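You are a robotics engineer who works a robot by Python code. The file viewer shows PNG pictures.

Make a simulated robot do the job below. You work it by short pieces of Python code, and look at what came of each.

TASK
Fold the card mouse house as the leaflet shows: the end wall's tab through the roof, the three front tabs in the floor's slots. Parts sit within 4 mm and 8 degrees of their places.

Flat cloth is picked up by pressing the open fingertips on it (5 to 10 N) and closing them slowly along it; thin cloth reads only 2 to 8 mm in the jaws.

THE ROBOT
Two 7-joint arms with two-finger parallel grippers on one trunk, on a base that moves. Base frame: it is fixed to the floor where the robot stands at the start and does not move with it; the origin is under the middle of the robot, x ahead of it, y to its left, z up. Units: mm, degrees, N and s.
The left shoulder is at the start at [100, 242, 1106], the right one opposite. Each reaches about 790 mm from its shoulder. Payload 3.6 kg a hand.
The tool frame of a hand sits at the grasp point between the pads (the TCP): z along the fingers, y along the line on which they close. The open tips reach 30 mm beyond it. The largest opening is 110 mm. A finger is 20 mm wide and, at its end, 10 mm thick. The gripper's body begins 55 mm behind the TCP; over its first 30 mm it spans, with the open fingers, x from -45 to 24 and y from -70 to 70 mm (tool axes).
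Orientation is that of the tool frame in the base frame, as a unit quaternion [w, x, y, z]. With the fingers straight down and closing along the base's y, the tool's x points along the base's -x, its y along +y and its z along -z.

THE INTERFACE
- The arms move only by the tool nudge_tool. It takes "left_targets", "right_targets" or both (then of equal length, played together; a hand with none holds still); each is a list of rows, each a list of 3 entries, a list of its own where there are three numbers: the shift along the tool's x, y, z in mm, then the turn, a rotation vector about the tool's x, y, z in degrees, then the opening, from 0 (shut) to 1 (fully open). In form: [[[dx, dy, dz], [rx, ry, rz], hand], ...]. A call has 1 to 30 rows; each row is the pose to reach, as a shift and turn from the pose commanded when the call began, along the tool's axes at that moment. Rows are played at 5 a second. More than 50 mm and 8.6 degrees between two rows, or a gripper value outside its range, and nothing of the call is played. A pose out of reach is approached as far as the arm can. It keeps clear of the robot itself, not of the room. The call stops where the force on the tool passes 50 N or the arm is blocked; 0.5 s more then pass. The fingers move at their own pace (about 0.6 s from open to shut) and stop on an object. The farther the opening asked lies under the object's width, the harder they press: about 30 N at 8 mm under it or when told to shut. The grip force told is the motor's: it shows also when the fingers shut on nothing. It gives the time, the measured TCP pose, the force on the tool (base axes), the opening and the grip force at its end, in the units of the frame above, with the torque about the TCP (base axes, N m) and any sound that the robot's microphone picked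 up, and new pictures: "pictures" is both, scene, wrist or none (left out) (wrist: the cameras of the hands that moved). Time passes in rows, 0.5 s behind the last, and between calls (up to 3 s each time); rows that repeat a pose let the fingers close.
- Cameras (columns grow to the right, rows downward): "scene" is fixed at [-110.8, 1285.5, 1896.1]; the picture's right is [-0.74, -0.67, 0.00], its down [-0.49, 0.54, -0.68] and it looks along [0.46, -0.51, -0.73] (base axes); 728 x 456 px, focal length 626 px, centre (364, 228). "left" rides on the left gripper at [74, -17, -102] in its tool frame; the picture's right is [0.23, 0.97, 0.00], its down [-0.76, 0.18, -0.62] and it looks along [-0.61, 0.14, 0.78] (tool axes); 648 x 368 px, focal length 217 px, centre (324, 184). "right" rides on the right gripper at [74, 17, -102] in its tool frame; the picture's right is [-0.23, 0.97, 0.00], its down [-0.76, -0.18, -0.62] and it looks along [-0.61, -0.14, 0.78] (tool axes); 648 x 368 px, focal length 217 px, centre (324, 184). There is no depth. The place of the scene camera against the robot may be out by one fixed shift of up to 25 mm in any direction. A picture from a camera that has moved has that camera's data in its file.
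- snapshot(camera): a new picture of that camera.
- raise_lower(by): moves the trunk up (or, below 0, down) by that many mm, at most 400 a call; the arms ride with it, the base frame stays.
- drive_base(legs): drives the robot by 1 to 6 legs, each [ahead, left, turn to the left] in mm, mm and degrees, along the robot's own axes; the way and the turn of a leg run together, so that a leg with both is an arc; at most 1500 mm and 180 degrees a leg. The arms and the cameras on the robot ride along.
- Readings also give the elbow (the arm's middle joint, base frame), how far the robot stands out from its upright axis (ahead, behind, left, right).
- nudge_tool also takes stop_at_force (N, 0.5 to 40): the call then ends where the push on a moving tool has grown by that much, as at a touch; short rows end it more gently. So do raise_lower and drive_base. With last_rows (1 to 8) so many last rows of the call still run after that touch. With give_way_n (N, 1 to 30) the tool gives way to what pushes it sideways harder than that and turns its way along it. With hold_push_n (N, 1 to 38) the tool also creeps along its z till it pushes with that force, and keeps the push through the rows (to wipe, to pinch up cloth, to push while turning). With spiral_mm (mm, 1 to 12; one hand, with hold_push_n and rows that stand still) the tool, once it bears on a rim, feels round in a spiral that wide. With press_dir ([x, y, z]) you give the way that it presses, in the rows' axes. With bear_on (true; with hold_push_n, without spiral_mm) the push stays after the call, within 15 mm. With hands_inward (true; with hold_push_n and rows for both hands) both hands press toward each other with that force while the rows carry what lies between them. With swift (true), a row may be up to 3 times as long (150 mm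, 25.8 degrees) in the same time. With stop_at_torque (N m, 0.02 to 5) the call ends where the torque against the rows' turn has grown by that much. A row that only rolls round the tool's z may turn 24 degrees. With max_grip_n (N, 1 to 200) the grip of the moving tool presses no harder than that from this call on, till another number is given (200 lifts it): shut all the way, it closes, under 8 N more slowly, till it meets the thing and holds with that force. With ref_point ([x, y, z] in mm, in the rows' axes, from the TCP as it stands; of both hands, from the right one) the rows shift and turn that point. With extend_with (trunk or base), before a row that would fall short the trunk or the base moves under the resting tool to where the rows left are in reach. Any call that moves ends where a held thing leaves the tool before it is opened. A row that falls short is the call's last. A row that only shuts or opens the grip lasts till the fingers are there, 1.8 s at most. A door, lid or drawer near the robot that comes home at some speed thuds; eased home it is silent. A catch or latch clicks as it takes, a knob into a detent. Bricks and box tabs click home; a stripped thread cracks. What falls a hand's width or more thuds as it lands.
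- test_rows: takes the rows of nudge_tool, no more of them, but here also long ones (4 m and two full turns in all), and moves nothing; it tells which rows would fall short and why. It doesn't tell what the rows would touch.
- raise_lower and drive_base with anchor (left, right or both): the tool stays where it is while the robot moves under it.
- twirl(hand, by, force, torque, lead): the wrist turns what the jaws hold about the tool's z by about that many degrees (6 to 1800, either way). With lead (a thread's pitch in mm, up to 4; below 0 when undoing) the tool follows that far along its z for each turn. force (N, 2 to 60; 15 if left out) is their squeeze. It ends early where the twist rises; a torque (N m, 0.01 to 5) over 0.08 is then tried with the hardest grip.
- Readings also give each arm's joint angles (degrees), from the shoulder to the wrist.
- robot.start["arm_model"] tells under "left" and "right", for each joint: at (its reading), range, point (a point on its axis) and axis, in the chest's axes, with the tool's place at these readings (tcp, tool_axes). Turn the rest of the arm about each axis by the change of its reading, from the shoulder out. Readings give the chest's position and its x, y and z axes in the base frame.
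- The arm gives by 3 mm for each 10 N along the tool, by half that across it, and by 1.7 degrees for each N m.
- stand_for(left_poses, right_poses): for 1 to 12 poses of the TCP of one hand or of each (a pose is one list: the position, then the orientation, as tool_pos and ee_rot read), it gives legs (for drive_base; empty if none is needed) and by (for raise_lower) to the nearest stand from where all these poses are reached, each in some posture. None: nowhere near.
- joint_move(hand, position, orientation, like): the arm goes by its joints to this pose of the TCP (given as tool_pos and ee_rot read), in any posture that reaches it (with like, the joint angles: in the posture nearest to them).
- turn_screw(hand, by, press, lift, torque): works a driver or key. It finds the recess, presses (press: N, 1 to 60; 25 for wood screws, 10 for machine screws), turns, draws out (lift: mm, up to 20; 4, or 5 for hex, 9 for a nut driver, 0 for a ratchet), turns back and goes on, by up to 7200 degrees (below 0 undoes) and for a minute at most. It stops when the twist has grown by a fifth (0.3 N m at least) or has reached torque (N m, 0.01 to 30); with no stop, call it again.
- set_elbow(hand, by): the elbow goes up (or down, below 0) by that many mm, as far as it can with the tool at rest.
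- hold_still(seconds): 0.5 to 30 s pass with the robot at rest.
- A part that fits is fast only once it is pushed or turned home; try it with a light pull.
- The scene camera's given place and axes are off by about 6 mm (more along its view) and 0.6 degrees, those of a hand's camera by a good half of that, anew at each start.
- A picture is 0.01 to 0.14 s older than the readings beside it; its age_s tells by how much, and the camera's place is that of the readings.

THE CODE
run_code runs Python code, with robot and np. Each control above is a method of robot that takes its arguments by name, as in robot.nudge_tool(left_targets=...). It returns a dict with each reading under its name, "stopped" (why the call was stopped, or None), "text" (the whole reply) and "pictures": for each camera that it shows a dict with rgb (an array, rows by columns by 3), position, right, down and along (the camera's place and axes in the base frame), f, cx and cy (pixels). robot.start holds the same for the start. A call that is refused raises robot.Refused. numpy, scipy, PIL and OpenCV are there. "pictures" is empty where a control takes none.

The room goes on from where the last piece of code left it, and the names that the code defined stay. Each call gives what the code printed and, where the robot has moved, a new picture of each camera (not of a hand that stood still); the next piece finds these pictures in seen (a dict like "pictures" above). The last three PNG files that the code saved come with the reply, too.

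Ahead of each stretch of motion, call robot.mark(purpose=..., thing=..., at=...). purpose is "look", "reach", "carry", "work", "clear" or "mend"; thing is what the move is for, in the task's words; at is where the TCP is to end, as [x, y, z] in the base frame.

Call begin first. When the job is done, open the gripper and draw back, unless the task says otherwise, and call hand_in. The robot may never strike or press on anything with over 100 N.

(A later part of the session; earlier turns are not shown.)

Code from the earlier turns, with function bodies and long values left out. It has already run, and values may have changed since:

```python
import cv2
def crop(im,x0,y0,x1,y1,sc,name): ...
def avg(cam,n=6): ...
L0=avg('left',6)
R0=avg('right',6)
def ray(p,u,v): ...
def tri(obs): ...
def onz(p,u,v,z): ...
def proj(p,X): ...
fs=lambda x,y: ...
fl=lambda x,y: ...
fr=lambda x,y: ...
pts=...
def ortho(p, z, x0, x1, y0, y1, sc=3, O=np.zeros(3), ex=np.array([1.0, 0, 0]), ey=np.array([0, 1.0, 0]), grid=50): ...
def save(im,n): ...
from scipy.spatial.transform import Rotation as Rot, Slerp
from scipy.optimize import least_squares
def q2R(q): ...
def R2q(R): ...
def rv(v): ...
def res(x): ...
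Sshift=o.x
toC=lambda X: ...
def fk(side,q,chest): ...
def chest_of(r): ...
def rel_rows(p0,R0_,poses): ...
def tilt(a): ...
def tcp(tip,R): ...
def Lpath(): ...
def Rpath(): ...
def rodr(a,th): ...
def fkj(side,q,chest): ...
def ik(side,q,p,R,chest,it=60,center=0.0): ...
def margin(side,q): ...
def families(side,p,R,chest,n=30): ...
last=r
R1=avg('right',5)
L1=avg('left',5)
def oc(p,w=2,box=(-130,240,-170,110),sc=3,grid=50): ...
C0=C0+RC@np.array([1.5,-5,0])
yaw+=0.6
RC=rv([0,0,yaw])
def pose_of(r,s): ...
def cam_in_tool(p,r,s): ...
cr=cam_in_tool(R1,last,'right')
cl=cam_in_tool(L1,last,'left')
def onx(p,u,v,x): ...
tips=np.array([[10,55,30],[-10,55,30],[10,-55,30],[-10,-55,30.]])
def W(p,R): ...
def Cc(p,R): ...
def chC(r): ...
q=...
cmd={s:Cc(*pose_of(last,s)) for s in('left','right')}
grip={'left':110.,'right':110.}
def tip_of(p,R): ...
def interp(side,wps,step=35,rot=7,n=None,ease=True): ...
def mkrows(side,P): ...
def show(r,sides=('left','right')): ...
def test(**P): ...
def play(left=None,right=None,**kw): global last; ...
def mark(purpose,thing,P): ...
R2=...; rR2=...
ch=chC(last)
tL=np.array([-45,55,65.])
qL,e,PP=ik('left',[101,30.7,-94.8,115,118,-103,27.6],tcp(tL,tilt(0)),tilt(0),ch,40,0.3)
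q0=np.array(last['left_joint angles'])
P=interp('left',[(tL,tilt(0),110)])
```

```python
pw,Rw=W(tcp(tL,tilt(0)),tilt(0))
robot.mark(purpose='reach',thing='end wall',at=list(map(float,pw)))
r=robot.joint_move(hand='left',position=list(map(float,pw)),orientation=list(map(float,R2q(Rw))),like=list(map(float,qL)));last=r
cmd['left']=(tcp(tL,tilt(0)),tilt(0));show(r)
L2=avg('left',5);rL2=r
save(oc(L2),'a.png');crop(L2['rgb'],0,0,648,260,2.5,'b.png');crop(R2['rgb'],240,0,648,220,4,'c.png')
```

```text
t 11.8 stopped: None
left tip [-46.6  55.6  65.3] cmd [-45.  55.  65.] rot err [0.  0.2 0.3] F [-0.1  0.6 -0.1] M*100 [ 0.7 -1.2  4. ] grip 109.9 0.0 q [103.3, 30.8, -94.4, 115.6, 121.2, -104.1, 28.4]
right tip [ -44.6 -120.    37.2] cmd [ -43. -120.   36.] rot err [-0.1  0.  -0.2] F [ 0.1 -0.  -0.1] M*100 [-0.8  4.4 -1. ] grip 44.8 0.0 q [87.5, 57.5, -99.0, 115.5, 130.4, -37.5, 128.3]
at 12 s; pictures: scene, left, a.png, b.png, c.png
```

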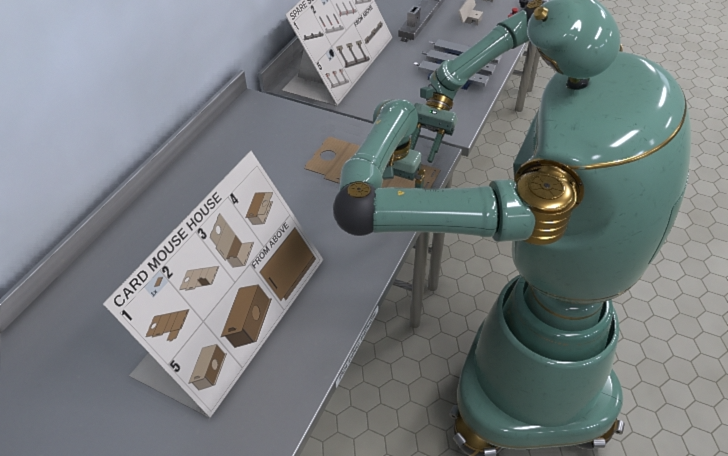

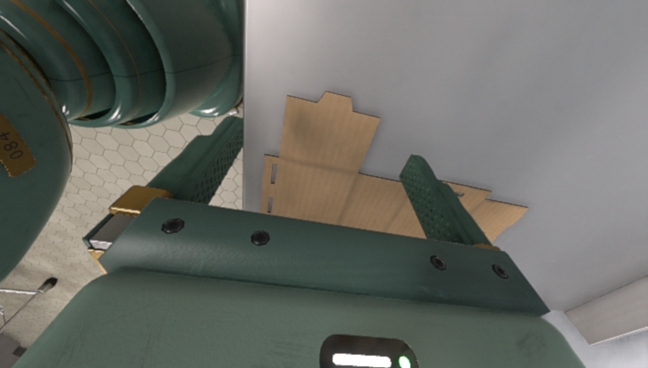

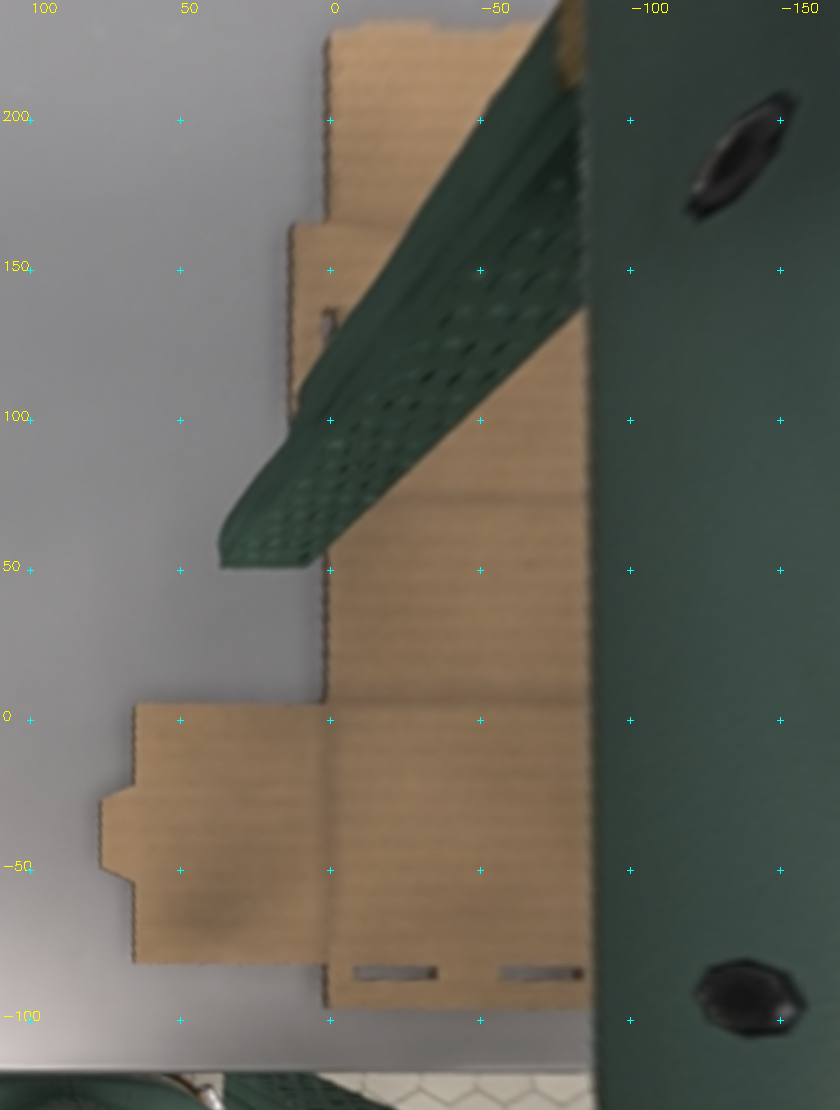

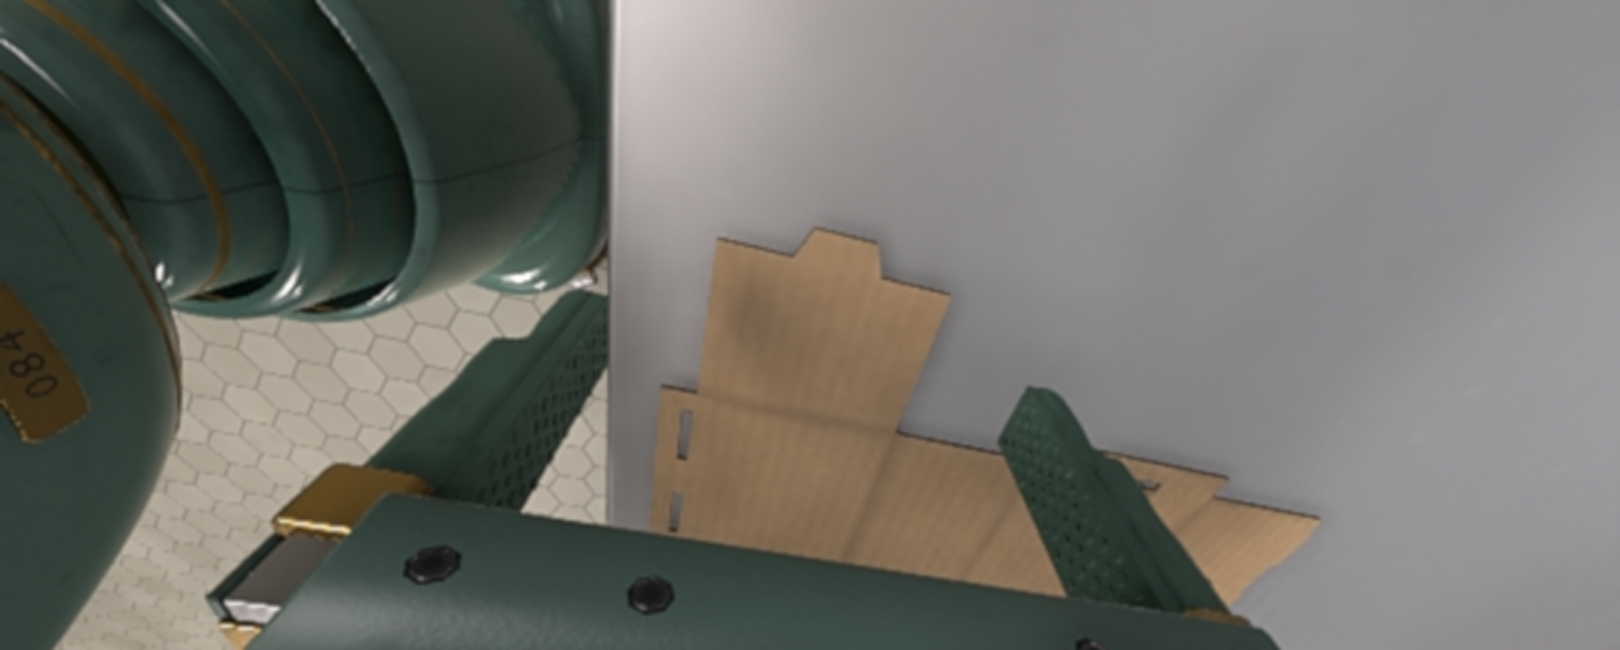

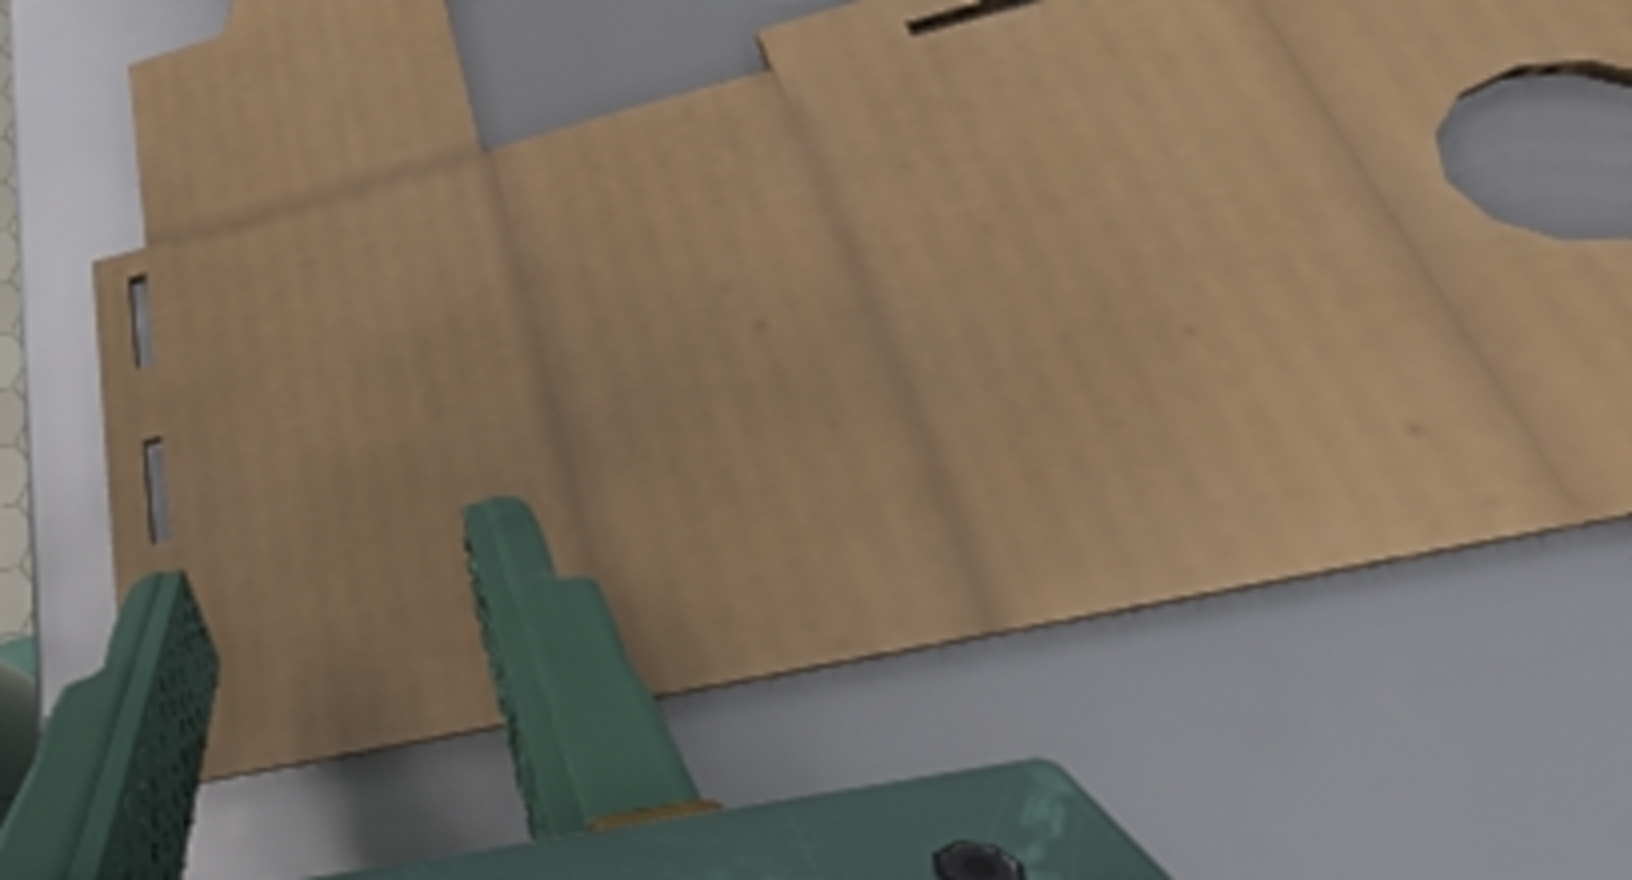

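```python
C0o=np.array([597.,440.6,799.]);RCo=rv([0,0,16.3])
def o2p(p,c,r_,old=False):
    x=np.array([240-r_/3,110-c/3,2]);return proj(p,(C0o+RCo@x) if old else (C0+RC@x))
V=[('right',R1,{k:o2p(R1,*v,True) for k,v in dict(A=(347,1021),B=(770,1013),C=(343,725),D=(305,522),F=(157,980),G=(152,728),s1=(413,985),s2=(558,982),s3=(703,979),h1=(763,712),h2=(760,514)).items()}),
('left',L1,{k:o2p(L1,*v,True) for k,v in dict(A=(355,1015),C=(351,713),D=(314,517),E=(311,238),F=(163,971),G=(162,716),H=(345,48),O=(557,142),h3=(769,235),h2=(774,508)).items()}),
('right',R2,{k:o2p(R2,*v) for k,v in dict(A=(310,1023),C=(305,714),D=(266,508),F=(111,979),s1=(377,987),s2=(526,987),h2=(741,505),h3=(740,225)).items()}),
('left',L2,{k:o2p(L2,*v) for k,v in dict(A=(328,1008),C=(328,704),E=(294,224),F=(137,963),G=(137,704),H=(331,33),s1=(395,973),s2=(541,973),t1=(102,800),t2=(102,866)).items()}),
('left',L0,{k:np.array(pts[k][1][1:]) for k in 'ACDFG'}),
('right',R0,{k:np.array(pts[k][-1][1:]) for k in 'ABCDEGH'})]
names=sorted({k for v in V for k in v[2]})
def corr(p,x):
    B=np.array([p['right'],p['down'],p['along']]).T;B2=B@rv(x[3:6]);c=dict(p)
    c['position']=p['position']+B@x[:3];c['right'],c['down'],c['along']=B2.T;return c
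X0=np.array([toC(onz([v for v in V if k in v[2]][0][1],*[v for v in V if k in v[2]][0][2][k],801))[:2] for k in names])
cl=cam_in_tool(L2,rL2,'left');cr=cam_in_tool(R2,rR2,'right');print(cl['position'],cr['position'])
tipobs={'right':np.array([(997,142),(997,248),(322,292),(372,378)])/4+[160,80],'left':np.array([(1030,386),(998,440),(608,296),(608,362)])/2.5}
def res(x,wt):
    cal={'left':x[:6],'right':x[6:12]};z=x[12];X=dict(zip(names,x[16:].reshape(-1,2)));e=[]
    for s,p,ob in V:
        c=corr(p,cal[s])
        for k,uv in ob.items(): e+=list((proj(c,C0+RC@np.r_[X[k],z])-uv)/.4)
    T=tips+np.array([x[13],0,x[15]])+np.outer(np.sign(tips[:,1]),[0,x[14],0])
    for s,c in(('left',cl),('right',cr)): e+=list((proj(corr(c,cal[s]),T)-tipobs[s]).ravel()*wt)
    return np.r_[e,x[:3]/3,x[3:6]/.4,x[6:9]/3,x[9:12]/.4,x[13:16]/1.5]
for wt in(0,1.5):
    o=least_squares(res,np.r_[np.zeros(12),2,0,0,0,X0.ravel()],args=(wt,));print(o.x[:16],np.sqrt(np.mean(o.fun**2)));print(dict(zip(names,o.x[16:].reshape(-1,2))))
print(o.fun)
```

```text
[  72.6  -15.8 -100.6] [  72.8   15.8 -102.2]
[-3.9  0.7  2.  -0.2 -0.1  0.2  0.6  1.7  0.9 -0.3 -0.3  0.5  5.  -0.   0.  -0. ] 0.5762016849069792
{'A': array([-98.7,  -0.7]), 'B': array([ -99.2, -140.3]), 'C': array([ 0.9, -0.9]), 'D': array([66.9, 10.4]), 'E': array([157.9,  10.2]), 'F': array([-83.8,  62.5]), 'G': array([ 0.7, 62. ]), 'H': array([220.9,  -2.3]), 'O': array([189.3, -72.3]), 'h1': array([   1. , -140.3]), 'h2': array([  67.5, -141.6]), 'h3': array([ 157.2, -142. ]), 's1': array([-87.4, -22.4]), 's2': array([-87.6, -70.5]), 's3': array([ -87.3, -118.4]), 't1': array([-30.5,  73.5]), 't2': array([-52.1,  73.6])}
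[-4.1 -0.4  1.5 -0.3  0.1  0.1  1.5  0.4  1.2 -0.5 -0.3  0.5  4.3 -0.1  1.1 -1.3] 0.7488212843094975
{'A': array([-98.3,  -0.1]), 'B': array([ -98.7, -139.7]), 'C': array([ 1.5, -0.1]), 'D': array([67.6, 11.3]), 'E': array([158.9,  11.3]), 'F': array([-83.6,  63.1]), 'G': array([ 1. , 62.8]), 'H': array([222.3,  -1.1]), 'O': array([190.3, -71.2]), 'h1': array([   1.8, -139.8]), 'h2': array([  68.7, -140.7]), 'h3': array([ 158.6, -140.9]), 's1': array([-86.9, -21.8]), 's2': array([-87.1, -69.9]), 's3': array([ -86.8, -117.9]), 't1': array([-30.4,  74.4]), 't2': array([-52.1,  74.4])}
[-0.7  0.4  0.  -0.4  0.5  1.5  0.2 -0.8  0.3 -0.1 -0.5  0.9 -0.1 -0.  -0.2 -0.3  0.   0.   0.   0.  -0.1  0.5 -0.4 -0.7  0.  -0.5  1.   0.8  0.9
 -0.4 -0.  -1.5  1.  -0.7  0.8 -0.1 -0.  -0.  -0.6  0.   0.2  0.8 -0.3 -0.2 -0.5  0.4 -0.4  0.5 -0.4  0.  -0.6 -0.  -0.1 -0.  -0.4  0.2  0.  -0.3
  0.8  0.9  0.7  0.4 -0.2 -1.   0.9 -0.3 -0.2  0.1  0.  -0.9  0.7  0.1  0.4 -0.1 -0.  -0.  -0.  -0.  -1.1  0.7 -1.8  0.8 -0.8  0.4 -0.9  1.2  0.1
  0.6  2.2 -0.4  0.1  0.5  0.9 -1.3 -0.   1.1 -1.3  0.9  0.  -0.5 -1.7 -0.2 -0.1 -1.  -0.2  1.  -1.2 -1.3 -1.1  1.9  0.2 -1.7 -0.   1.3  1.4 -1.5
  1.5  0.4 -1.4 -0.1  0.5 -0.8  0.2  0.3  0.5  0.1  0.4 -1.2 -0.7  1.2 -0.1  0.8 -0.8]
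at 12 s; pictures: none, as the robot has not moved
```

```python
CAL={'left':np.array([-4.0,0.1,1.7,-0.25,0,0.15]),'right':np.array([1.1,1.0,1.1,-0.4,-0.3,0.5])}
C0n=C0+RC@np.array([1.3,-0.5,1.5]);yaw-=0.2;RCn=rv([0,0,yaw])
for s in cmd:
    pw,Rw=W(*cmd[s]);cmd[s]=(RCn.T@(pw-C0n),RCn.T@Rw)
C0,RC=C0n,RCn
PL=interp('left',[([-42.5,55,6],tilt(0),100)],n=5);PR=interp('right',[([-42,-121,16],tilt(-55),46)],n=5)
mark('reach','end wall and floor',PL)
play(left=PL,right=PR)
PR=[PR[-1]]*5
mark('work','floor of the card mouse house',[(np.array([-42,-121,11]),tilt(-55),46)])
r=play(right=PR,hold_push_n=12,press_dir=list(map(float,tilt(-55).T@[0,0,-1])),bear_on=True)
```

```text
t 13.2 stopped: None
left tip [-42.7  54.1   5.9] cmd [-42.5  55.    6. ] rot err [ 0.3 -0.  -0. ] F [-0.2 -0.8 -0.1] M*100 [-2.6  1.8 -1. ] grip 100.9 0.0 q [95.5, 29.9, -96.4, 113.1, 111.0, -100.7, 25.5]
right tip [ -44.4 -120.9   16.2] cmd [ -42. -121.   16.] rot err [-0.1  0.  -0. ] F [-0.4  0.8 -0.3] M*100 [3.1 3.3 3. ] grip 44.8 0.0 q [84.5, 56.5, -98.5, 113.2, 130.7, -36.9, 125.0]
  > left joints allow a turn about the tool's z of: [220.0, -170.0]
  > right joints allow a turn about the tool's z of: [80.0, -320.0]
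t 14.4 stopped: None
left tip [-43.   54.4   6.1] cmd [-42.5  55.    6. ] rot err [ 0.3 -0.2 -0. ] F [-0.1  0.3 -0.4] M*100 [ 1.9 -0.6  1. ] grip 100.9 0.0 q [95.5, 30.0, -96.4, 113.1, 110.9, -100.6, 25.5]
right tip [ -43.5 -120.9    9.5] cmd [ -42. -121.   16.] rot err [ 0.5 -0.1 -0.1] F [-0.5 -0.  12.1] M*100 [21.3  8.2  2. ] grip 44.8 0.0 q [82.8, 56.3, -97.7, 112.2, 131.6, -36.8, 122.9]
  > left_mean force: [0.02, 0.06, -0.05]
  > right_mean force: [0.16, 0.11, 6.16]
  > right joints allow a turn about the tool's z of: [80.0, -320.0]
at 14 s; pictures: scene, right, left
```

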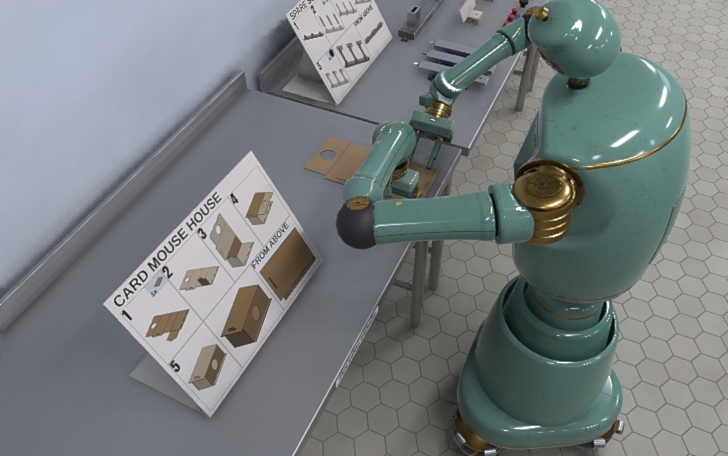

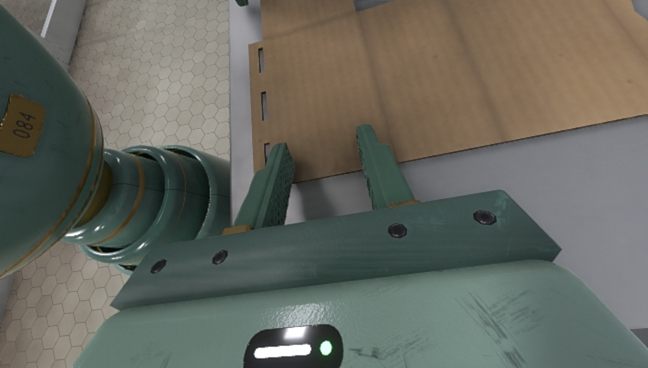

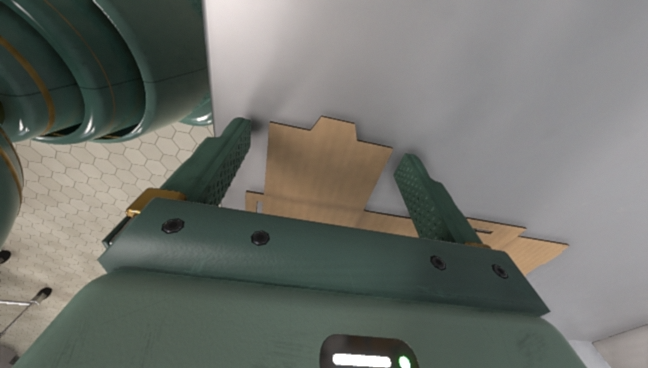

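```python
L3=avg('left',4);rL3=last;R3=avg('right',4)
PL=[(np.array([-42.5,55,3.]),tilt(0),100)]*5
mark('reach','end wall',[(np.array([-42.5,55,0.]),tilt(0),100)])
r=play(left=PL,hold_push_n=2)
crop(L3['rgb'],200,100,460,240,5,'a.png')
```

```text
t 15.7 stopped: None
left tip [-42.8  54.9  -0.7] cmd [-42.5  55.    3. ] rot err [ 0.3 -0.2 -0. ] F [ 0.  -0.3 -0.9] M*100 [-2.5 -1.3  0. ] grip 100.9 0.0 q [94.7, 29.9, -96.6, 112.7, 109.9, -100.2, 25.2]
right tip [ -43.5 -120.9    9.4] cmd [ -43.5 -120.9    9.5] rot err [ 0.  -0.   0.1] F [ 0.4 -0.7 13.9] M*100 [26.4  4.6 -1. ] grip 44.8 0.1 q [82.7, 56.3, -97.6, 112.1, 131.7, -36.8, 122.7]
  > left_mean force: [-0.15, -0.07, 0.11]
  > right_mean force: [-0.12, 0.01, 12.12]
  > left joints allow a turn about the tool's z of: [220.0, -170.0]
at 16 s; pictures: scene, left, a.png
```

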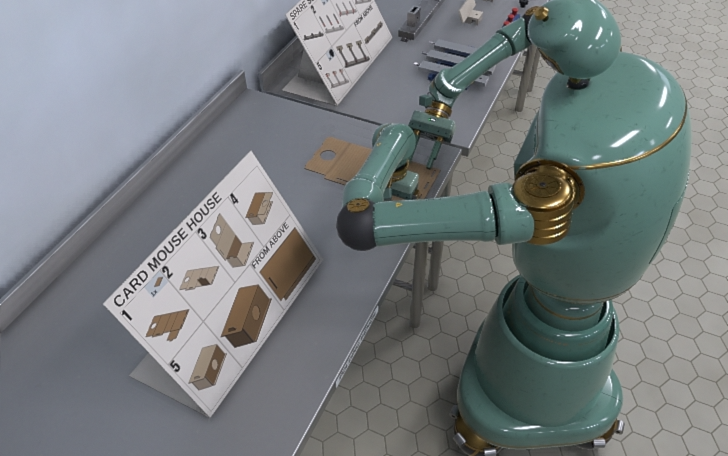

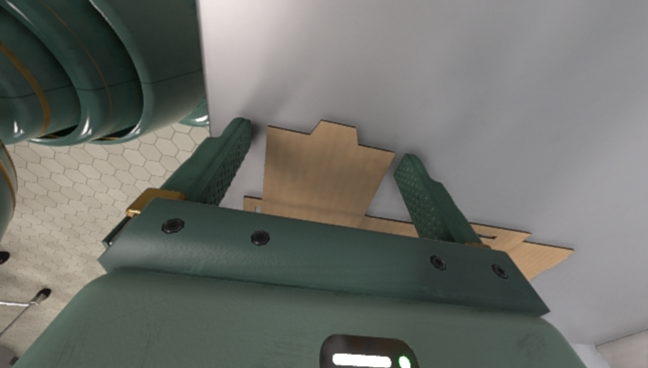

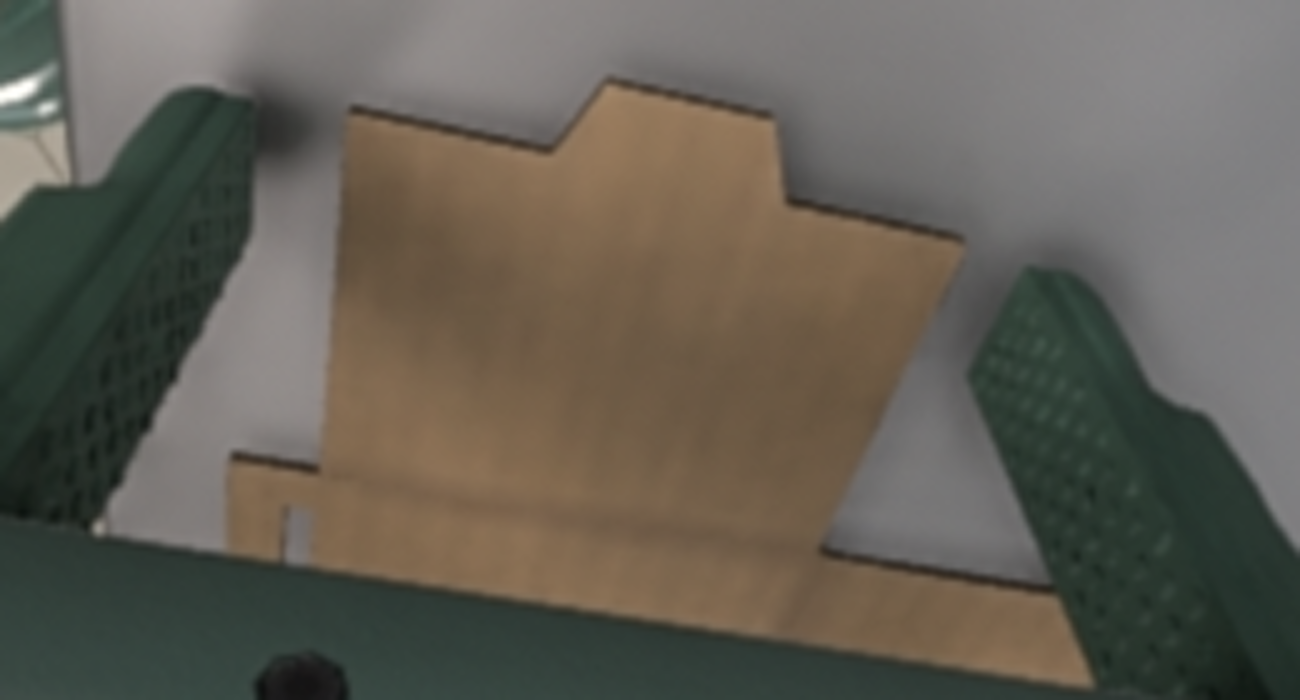

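```python
L4=avg('left',4)
clc=corr(cl,CAL['left'])
save(ortho(clc,28,-25,35,-70,70,10,grid=10),'a.png')
```

```text
at 16 s; pictures: a.png
```

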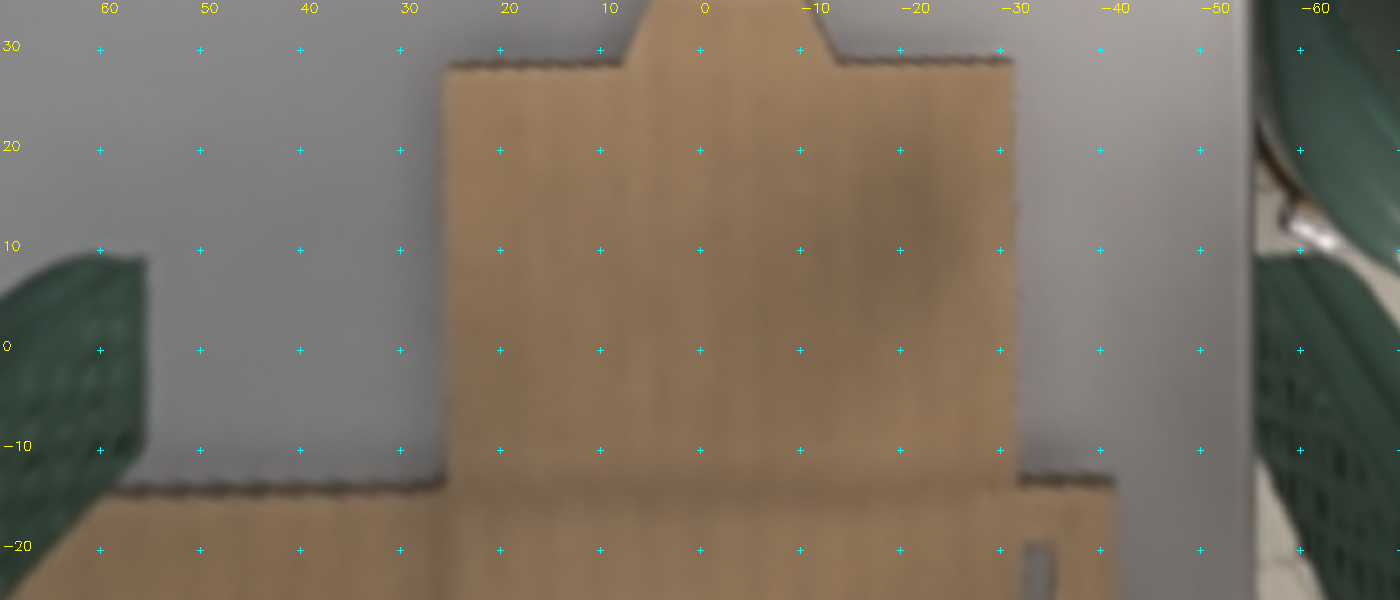

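```python
clc['rgb']=L4['rgb']
save(ortho(clc,28,-25,35,-70,70,10,grid=10),'a.png')
```

```text
at 16 s; pictures: a.png
```

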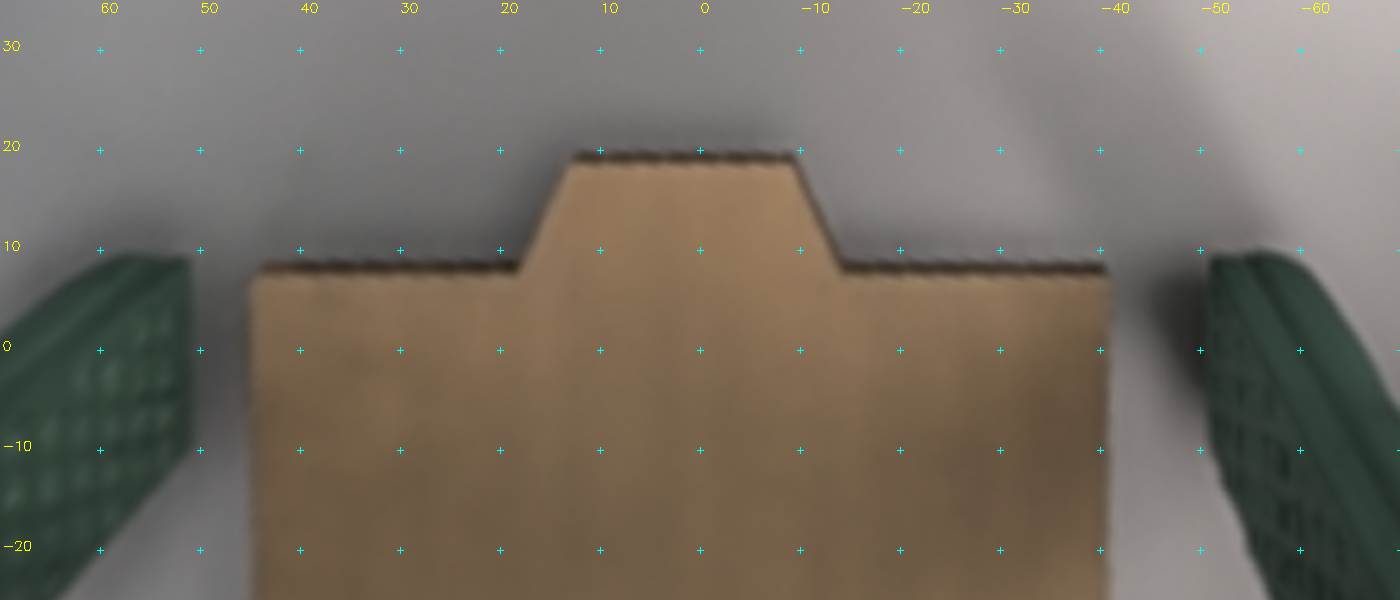

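```python
t0=tip_of(*cmd['left']);cmd['left']=(tcp(t0,tilt(0)),tilt(0))
PL=[(t0+[1.8,0,-1],tilt(0),100)]*4
r=play(left=PL,hold_push_n=2)
```

```text
t 16.8 stopped: None
left tip [-42.   54.6  -0.1] cmd [-41.   54.9  -1.7] rot err [ 0.2 -0.  -0. ] F [-1.1 -0.1  1.8] M*100 [ 1.4  4.8 -1. ] grip 101.0 0.1 q [94.6, 30.0, -96.5, 112.4, 110.0, -100.1, 24.7]
right tip [ -43.5 -121.     9.4] cmd [ -43.5 -120.9    9.5] rot err [ 0.  -0.   0.1] F [-1.  -0.2 14.4] M*100 [23.5  8.6  0. ] grip 44.8 0.0 q [82.7, 56.4, -97.6, 112.1, 131.7, -36.8, 122.7]
  > left_mean force: [-0.98, -0.67, 3.03]
  > right_mean force: [-0.21, 0.34, 12.68]
  > left joints allow a turn about the tool's z of: [220.0, -170.0]
at 17 s; pictures: scene
```

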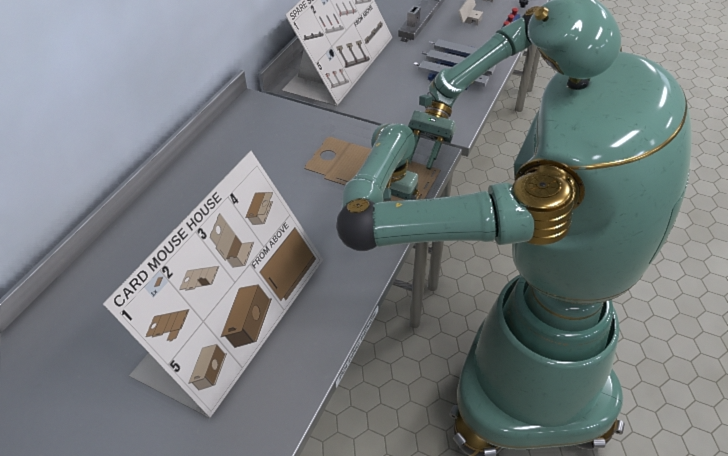

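```python
t0=np.array([-41.2,54.9,-0.8]);cmd['left']=(tcp(t0,tilt(0)),tilt(0))
r=play(left=[(t0,tilt(0),70)],max_grip_n=5)
L5=avg('left',3);clc['rgb']=L5['rgb']
save(ortho(clc,28,-25,35,-70,70,10,grid=10),'a.png')
```

```text
t 18.9 stopped: None
left tip [-41.8  54.9  -0.1] cmd [-41.2  54.9  -0.8] rot err [ 0.1  0.1 -0.1] F [-3.2  0.8  3.7] M*100 [  0.2   4.1 -15. ] grip 84.4 7.1 q [94.5, 30.0, -96.4, 112.3, 109.9, -100.0, 24.6]
right tip [ -43.6 -120.5    9.4] cmd [ -43.5 -120.9    9.5] rot err [ 0.1 -0.1 -0. ] F [-0.2  0.3 11.7] M*100 [21.8 10.2 -1. ] grip 44.8 0.1 q [82.7, 56.3, -97.7, 112.1, 131.6, -36.7, 122.8]
  > left_mean force: [-0.12, 0.02, 0.7]
  > right_mean force: [-0.4, -0.05, 12.18]
  > left joints allow a turn about the tool's z of: [220.0, -170.0]
at 19 s; pictures: scene, left, a.png
```

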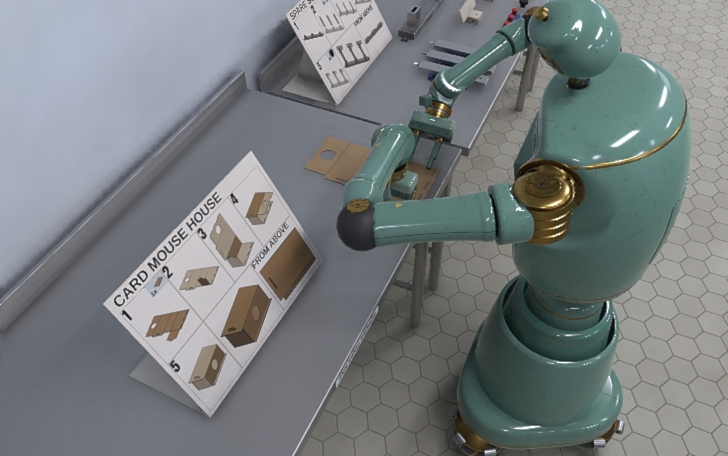

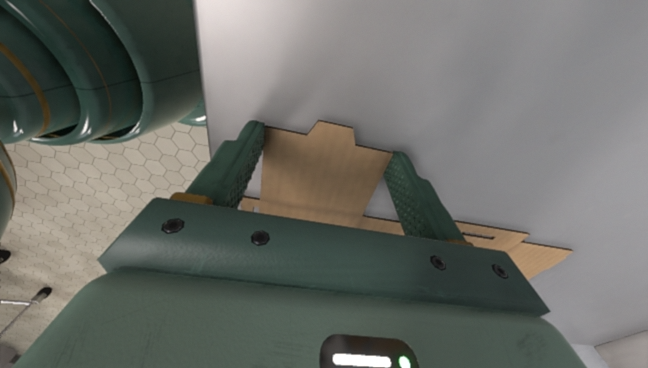

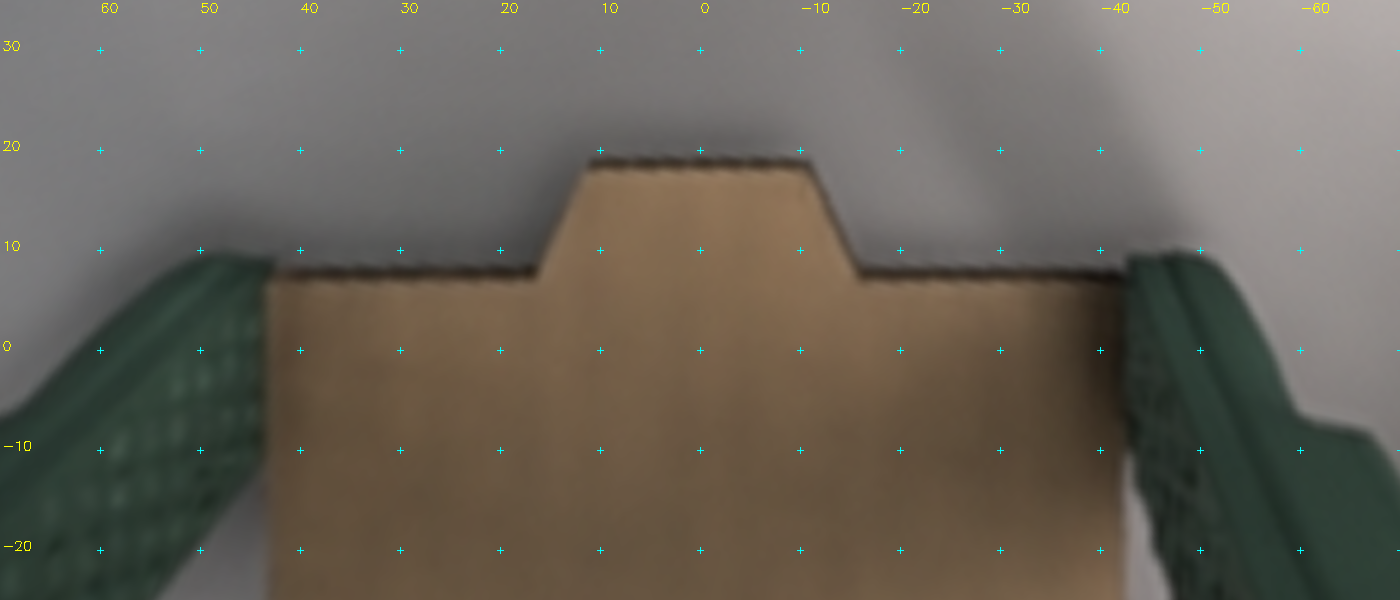

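```python
def ewtip(th,u=-42.2):
    r_=np.interp(th,[0,10,60],[55,55,47]);a=np.radians(th)
    return np.array([u,r_*np.cos(a)+1.5*np.sin(a),2.7+r_*np.sin(a)-1.5*np.cos(a)-1.5])
PL=[(ewtip(th),tilt(0),70) for th in(2,5,10,16,23,30,36,40)]
mark('work','end wall',[(ewtip(100),tilt(0),70)])
r=play(left=PL)
L6=avg('left',3);crop(L6['rgb'],200,90,460,240,5,'a.png')
```

```text
t 21.1 stopped: stopped in row 8 (left hand): the held thing left the tool; the commanded pose is now the measured one
left tip [-42.4  40.   31.5] cmd [-42.2  39.4  32.3] rot err [0.1 0.2 0.1] F [0.1 0.4 0. ] M*100 [ 2.6 -1.8  5. ] grip 78.5 0.0 q [99.2, 27.5, -95.7, 112.1, 115.8, -101.9, 27.2]
right tip [ -43.1 -120.9    9.4] cmd [ -43.5 -120.9    9.5] rot err [-0.  -0.1  0. ] F [ 0.4 -0.1 13.7] M*100 [23.6  5.5  1. ] grip 44.8 0.1 q [82.7, 56.3, -97.7, 112.1, 131.6, -36.8, 122.9]
  > left joints allow a turn about the tool's z of: [230.0, -180.0]
  > stopped in row 8 (left hand): the held thing left the tool; the commanded pose is now the measured one
at 21 s; pictures: scene, left, a.png
```

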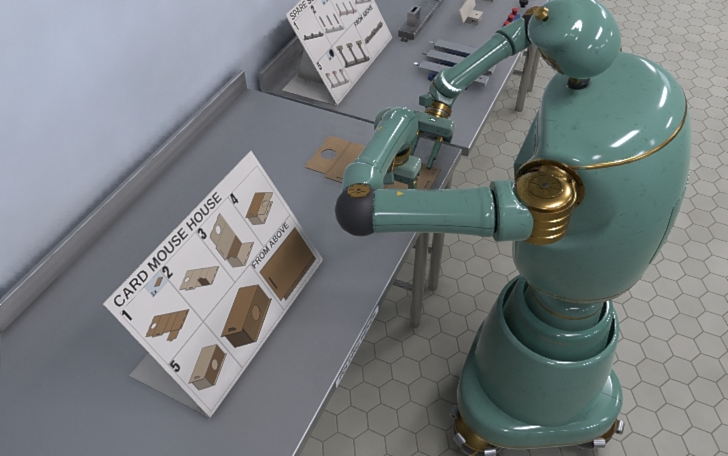

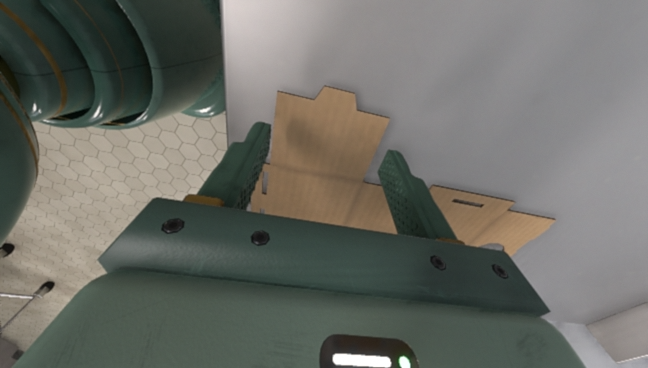

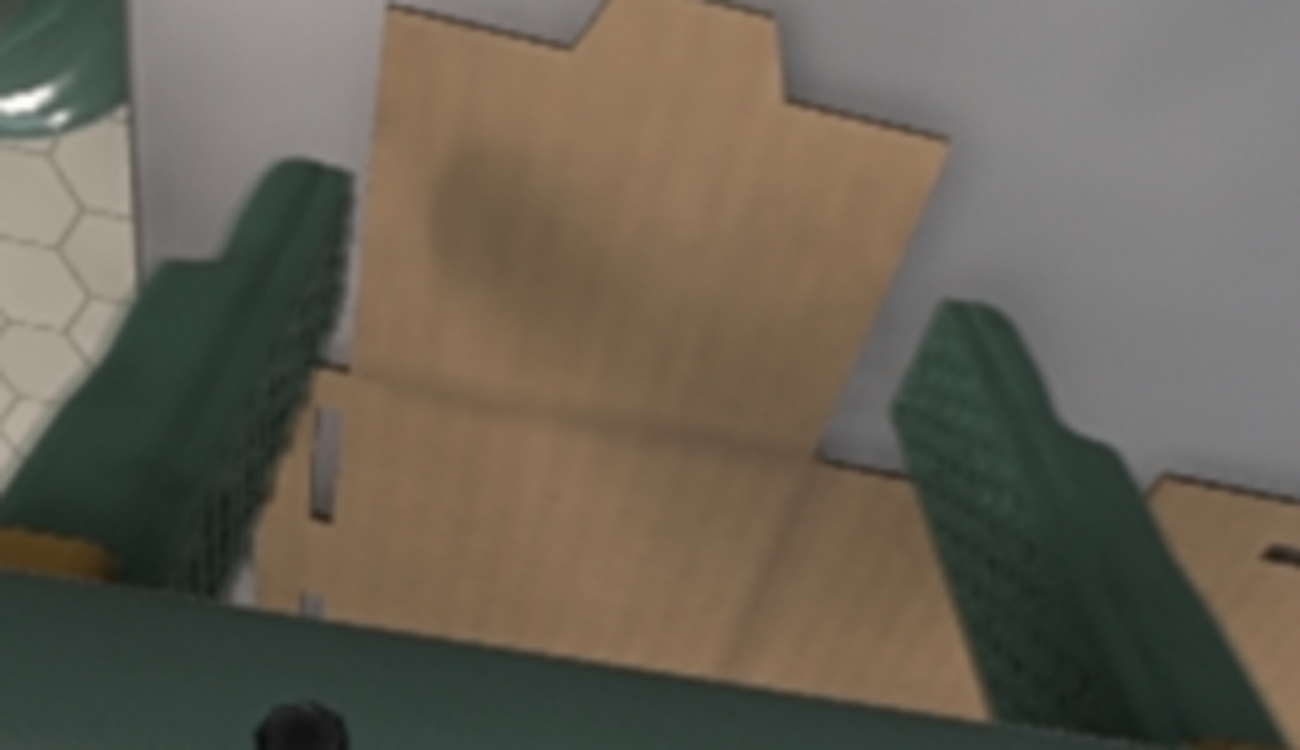

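```python
def camC(p,s):
    c=corr(p,CAL[s]) if s in CAL else dict(p,position=p['position']+Sshift)
    c['position']=RC.T@(c['position']-C0)
    for k in('right','down','along'):c[k]=RC.T@c[k]
    return c
G=dict(T=2.7,B=66.5,Rf=90.8,Fr=63.3,E=63.3)
def model(e=0,b=0,ro=0,f=0,off=(0,0,0)):
    T=G['T'];o=np.array([0,0,T]);pl=lambda L:np.array([[a,b_,0.] for a,b_ in L])
    out={'floor':pl([(0,0),(-99.7,0),(-99.7,-140),(0,-140)])+o}
    for i,v in enumerate((-22,-70,-118)): out['s%d'%i]=pl([(-86,v+14),(-91,v+14),(-91,v-14),(-86,v-14)])+o
    out['end']=pl([(0,0),(0,63.3),(-26.5,63.3),(-31.5,74.5),(-53.5,74.5),(-58.5,63.3),(-85,63.3),(-85,0)])@rv([e,0,0]).T+o
    M=rv([0,-b,0]);out['back']=pl([(0,0),(G['B'],0),(G['B'],-140),(0,-140)])@M.T+o
    o=o+M@[G['B'],0,0];M=rv([0,-b-ro,0]);out['roof']=pl([(0,11.7),(G['Rf'],11.7),(G['Rf'],-140),(0,-140)])@M.T+o
    out['slot']=pl([(28.5,3.8),(62.5,3.8),(62.5,-1),(28.5,-1)])@M.T+o
    o=o+M@[G['Rf'],0,0];M=rv([0,-b-ro-f,0]);F=G['Fr']
    out['front']=pl([(0,0),(F,0)]+[q for v in(-22,-70,-118) for q in[(F,v+13),(F+3,v+11),(F+3,v-11),(F,v-13)]]+[(F,-140),(0,-140)])@M.T+o
    return {k:v@rv([0,0,off[2]]).T+[off[0],off[1],0] for k,v in out.items()}
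def over(c,m,box,sc,name):
    x0,y0,x1,y1=box;im=np.ascontiguousarray(cv2.resize(c['rgb'][y0:y1,x0:x1],None,fx=sc,fy=sc,interpolation=cv2.INTER_CUBIC))
    for k,v in m.items():
        for a,b in zip(v,np.roll(v,-1,0)):
            if min((a-c['position'])@c['along'],(b-c['position'])@c['along'])<10: continue
            A,B=((proj(c,np.array([a,b]))-[x0,y0])*sc).round().astype(int)
            cv2.line(im,tuple(map(int,A)),tuple(map(int,B)),(0,255,255),1)
    save(im,name)
over(camC(L6,'left'),model(),(230,70,580,260),4,'a.png')
R6=avg('right',3);over(camC(R6,'right'),model(),(220,0,648,220),3.5,'b.png')
```

```text
at 21 s; pictures: a.png, b.png
```

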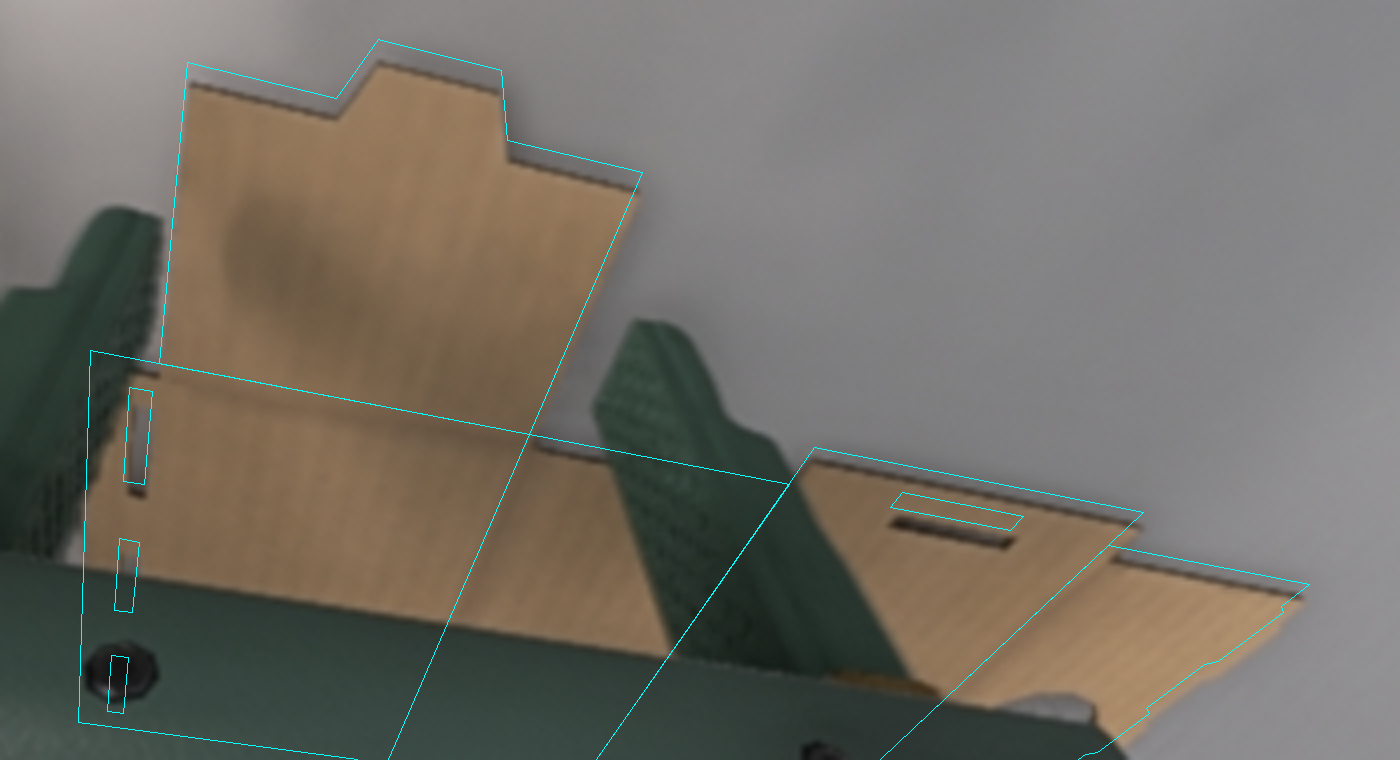

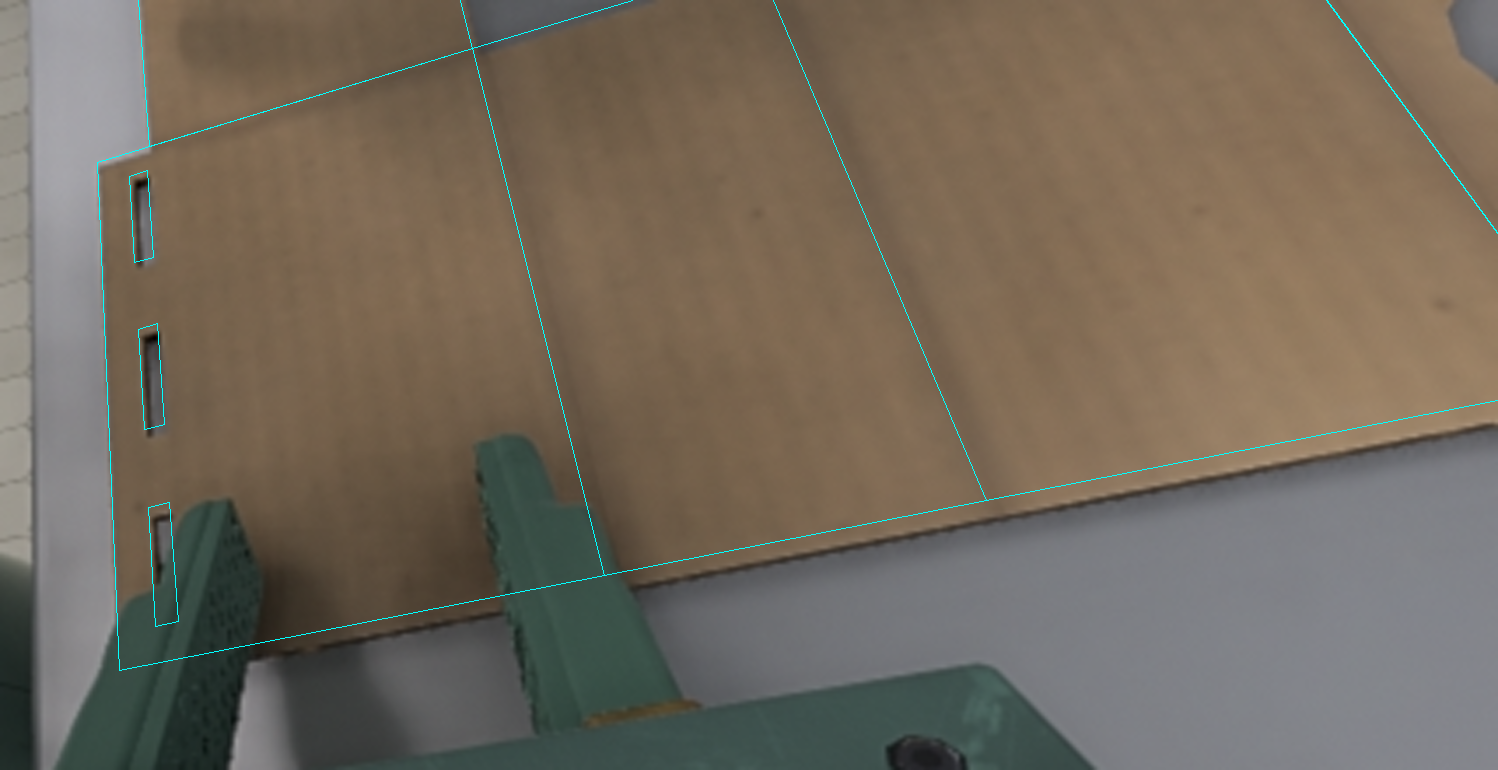

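```python
def oc2(p,s,w,box,sc=5,grid=20): return ortho(camC(p,s),w,*box,sc,grid=grid)
save(np.hstack([oc2(L3,'left',2.7,(-110,170,-40,85),4),oc2(L6,'left',2.7,(-110,170,-40,85),4)]),'a.png')
save(np.hstack([oc2(R3,'right',2.7,(-110,170,-155,20),4),oc2(R6,'right',2.7,(-110,170,-155,20),4)]),'b.png')
```

```text
at 21 s; pictures: a.png, b.png
```

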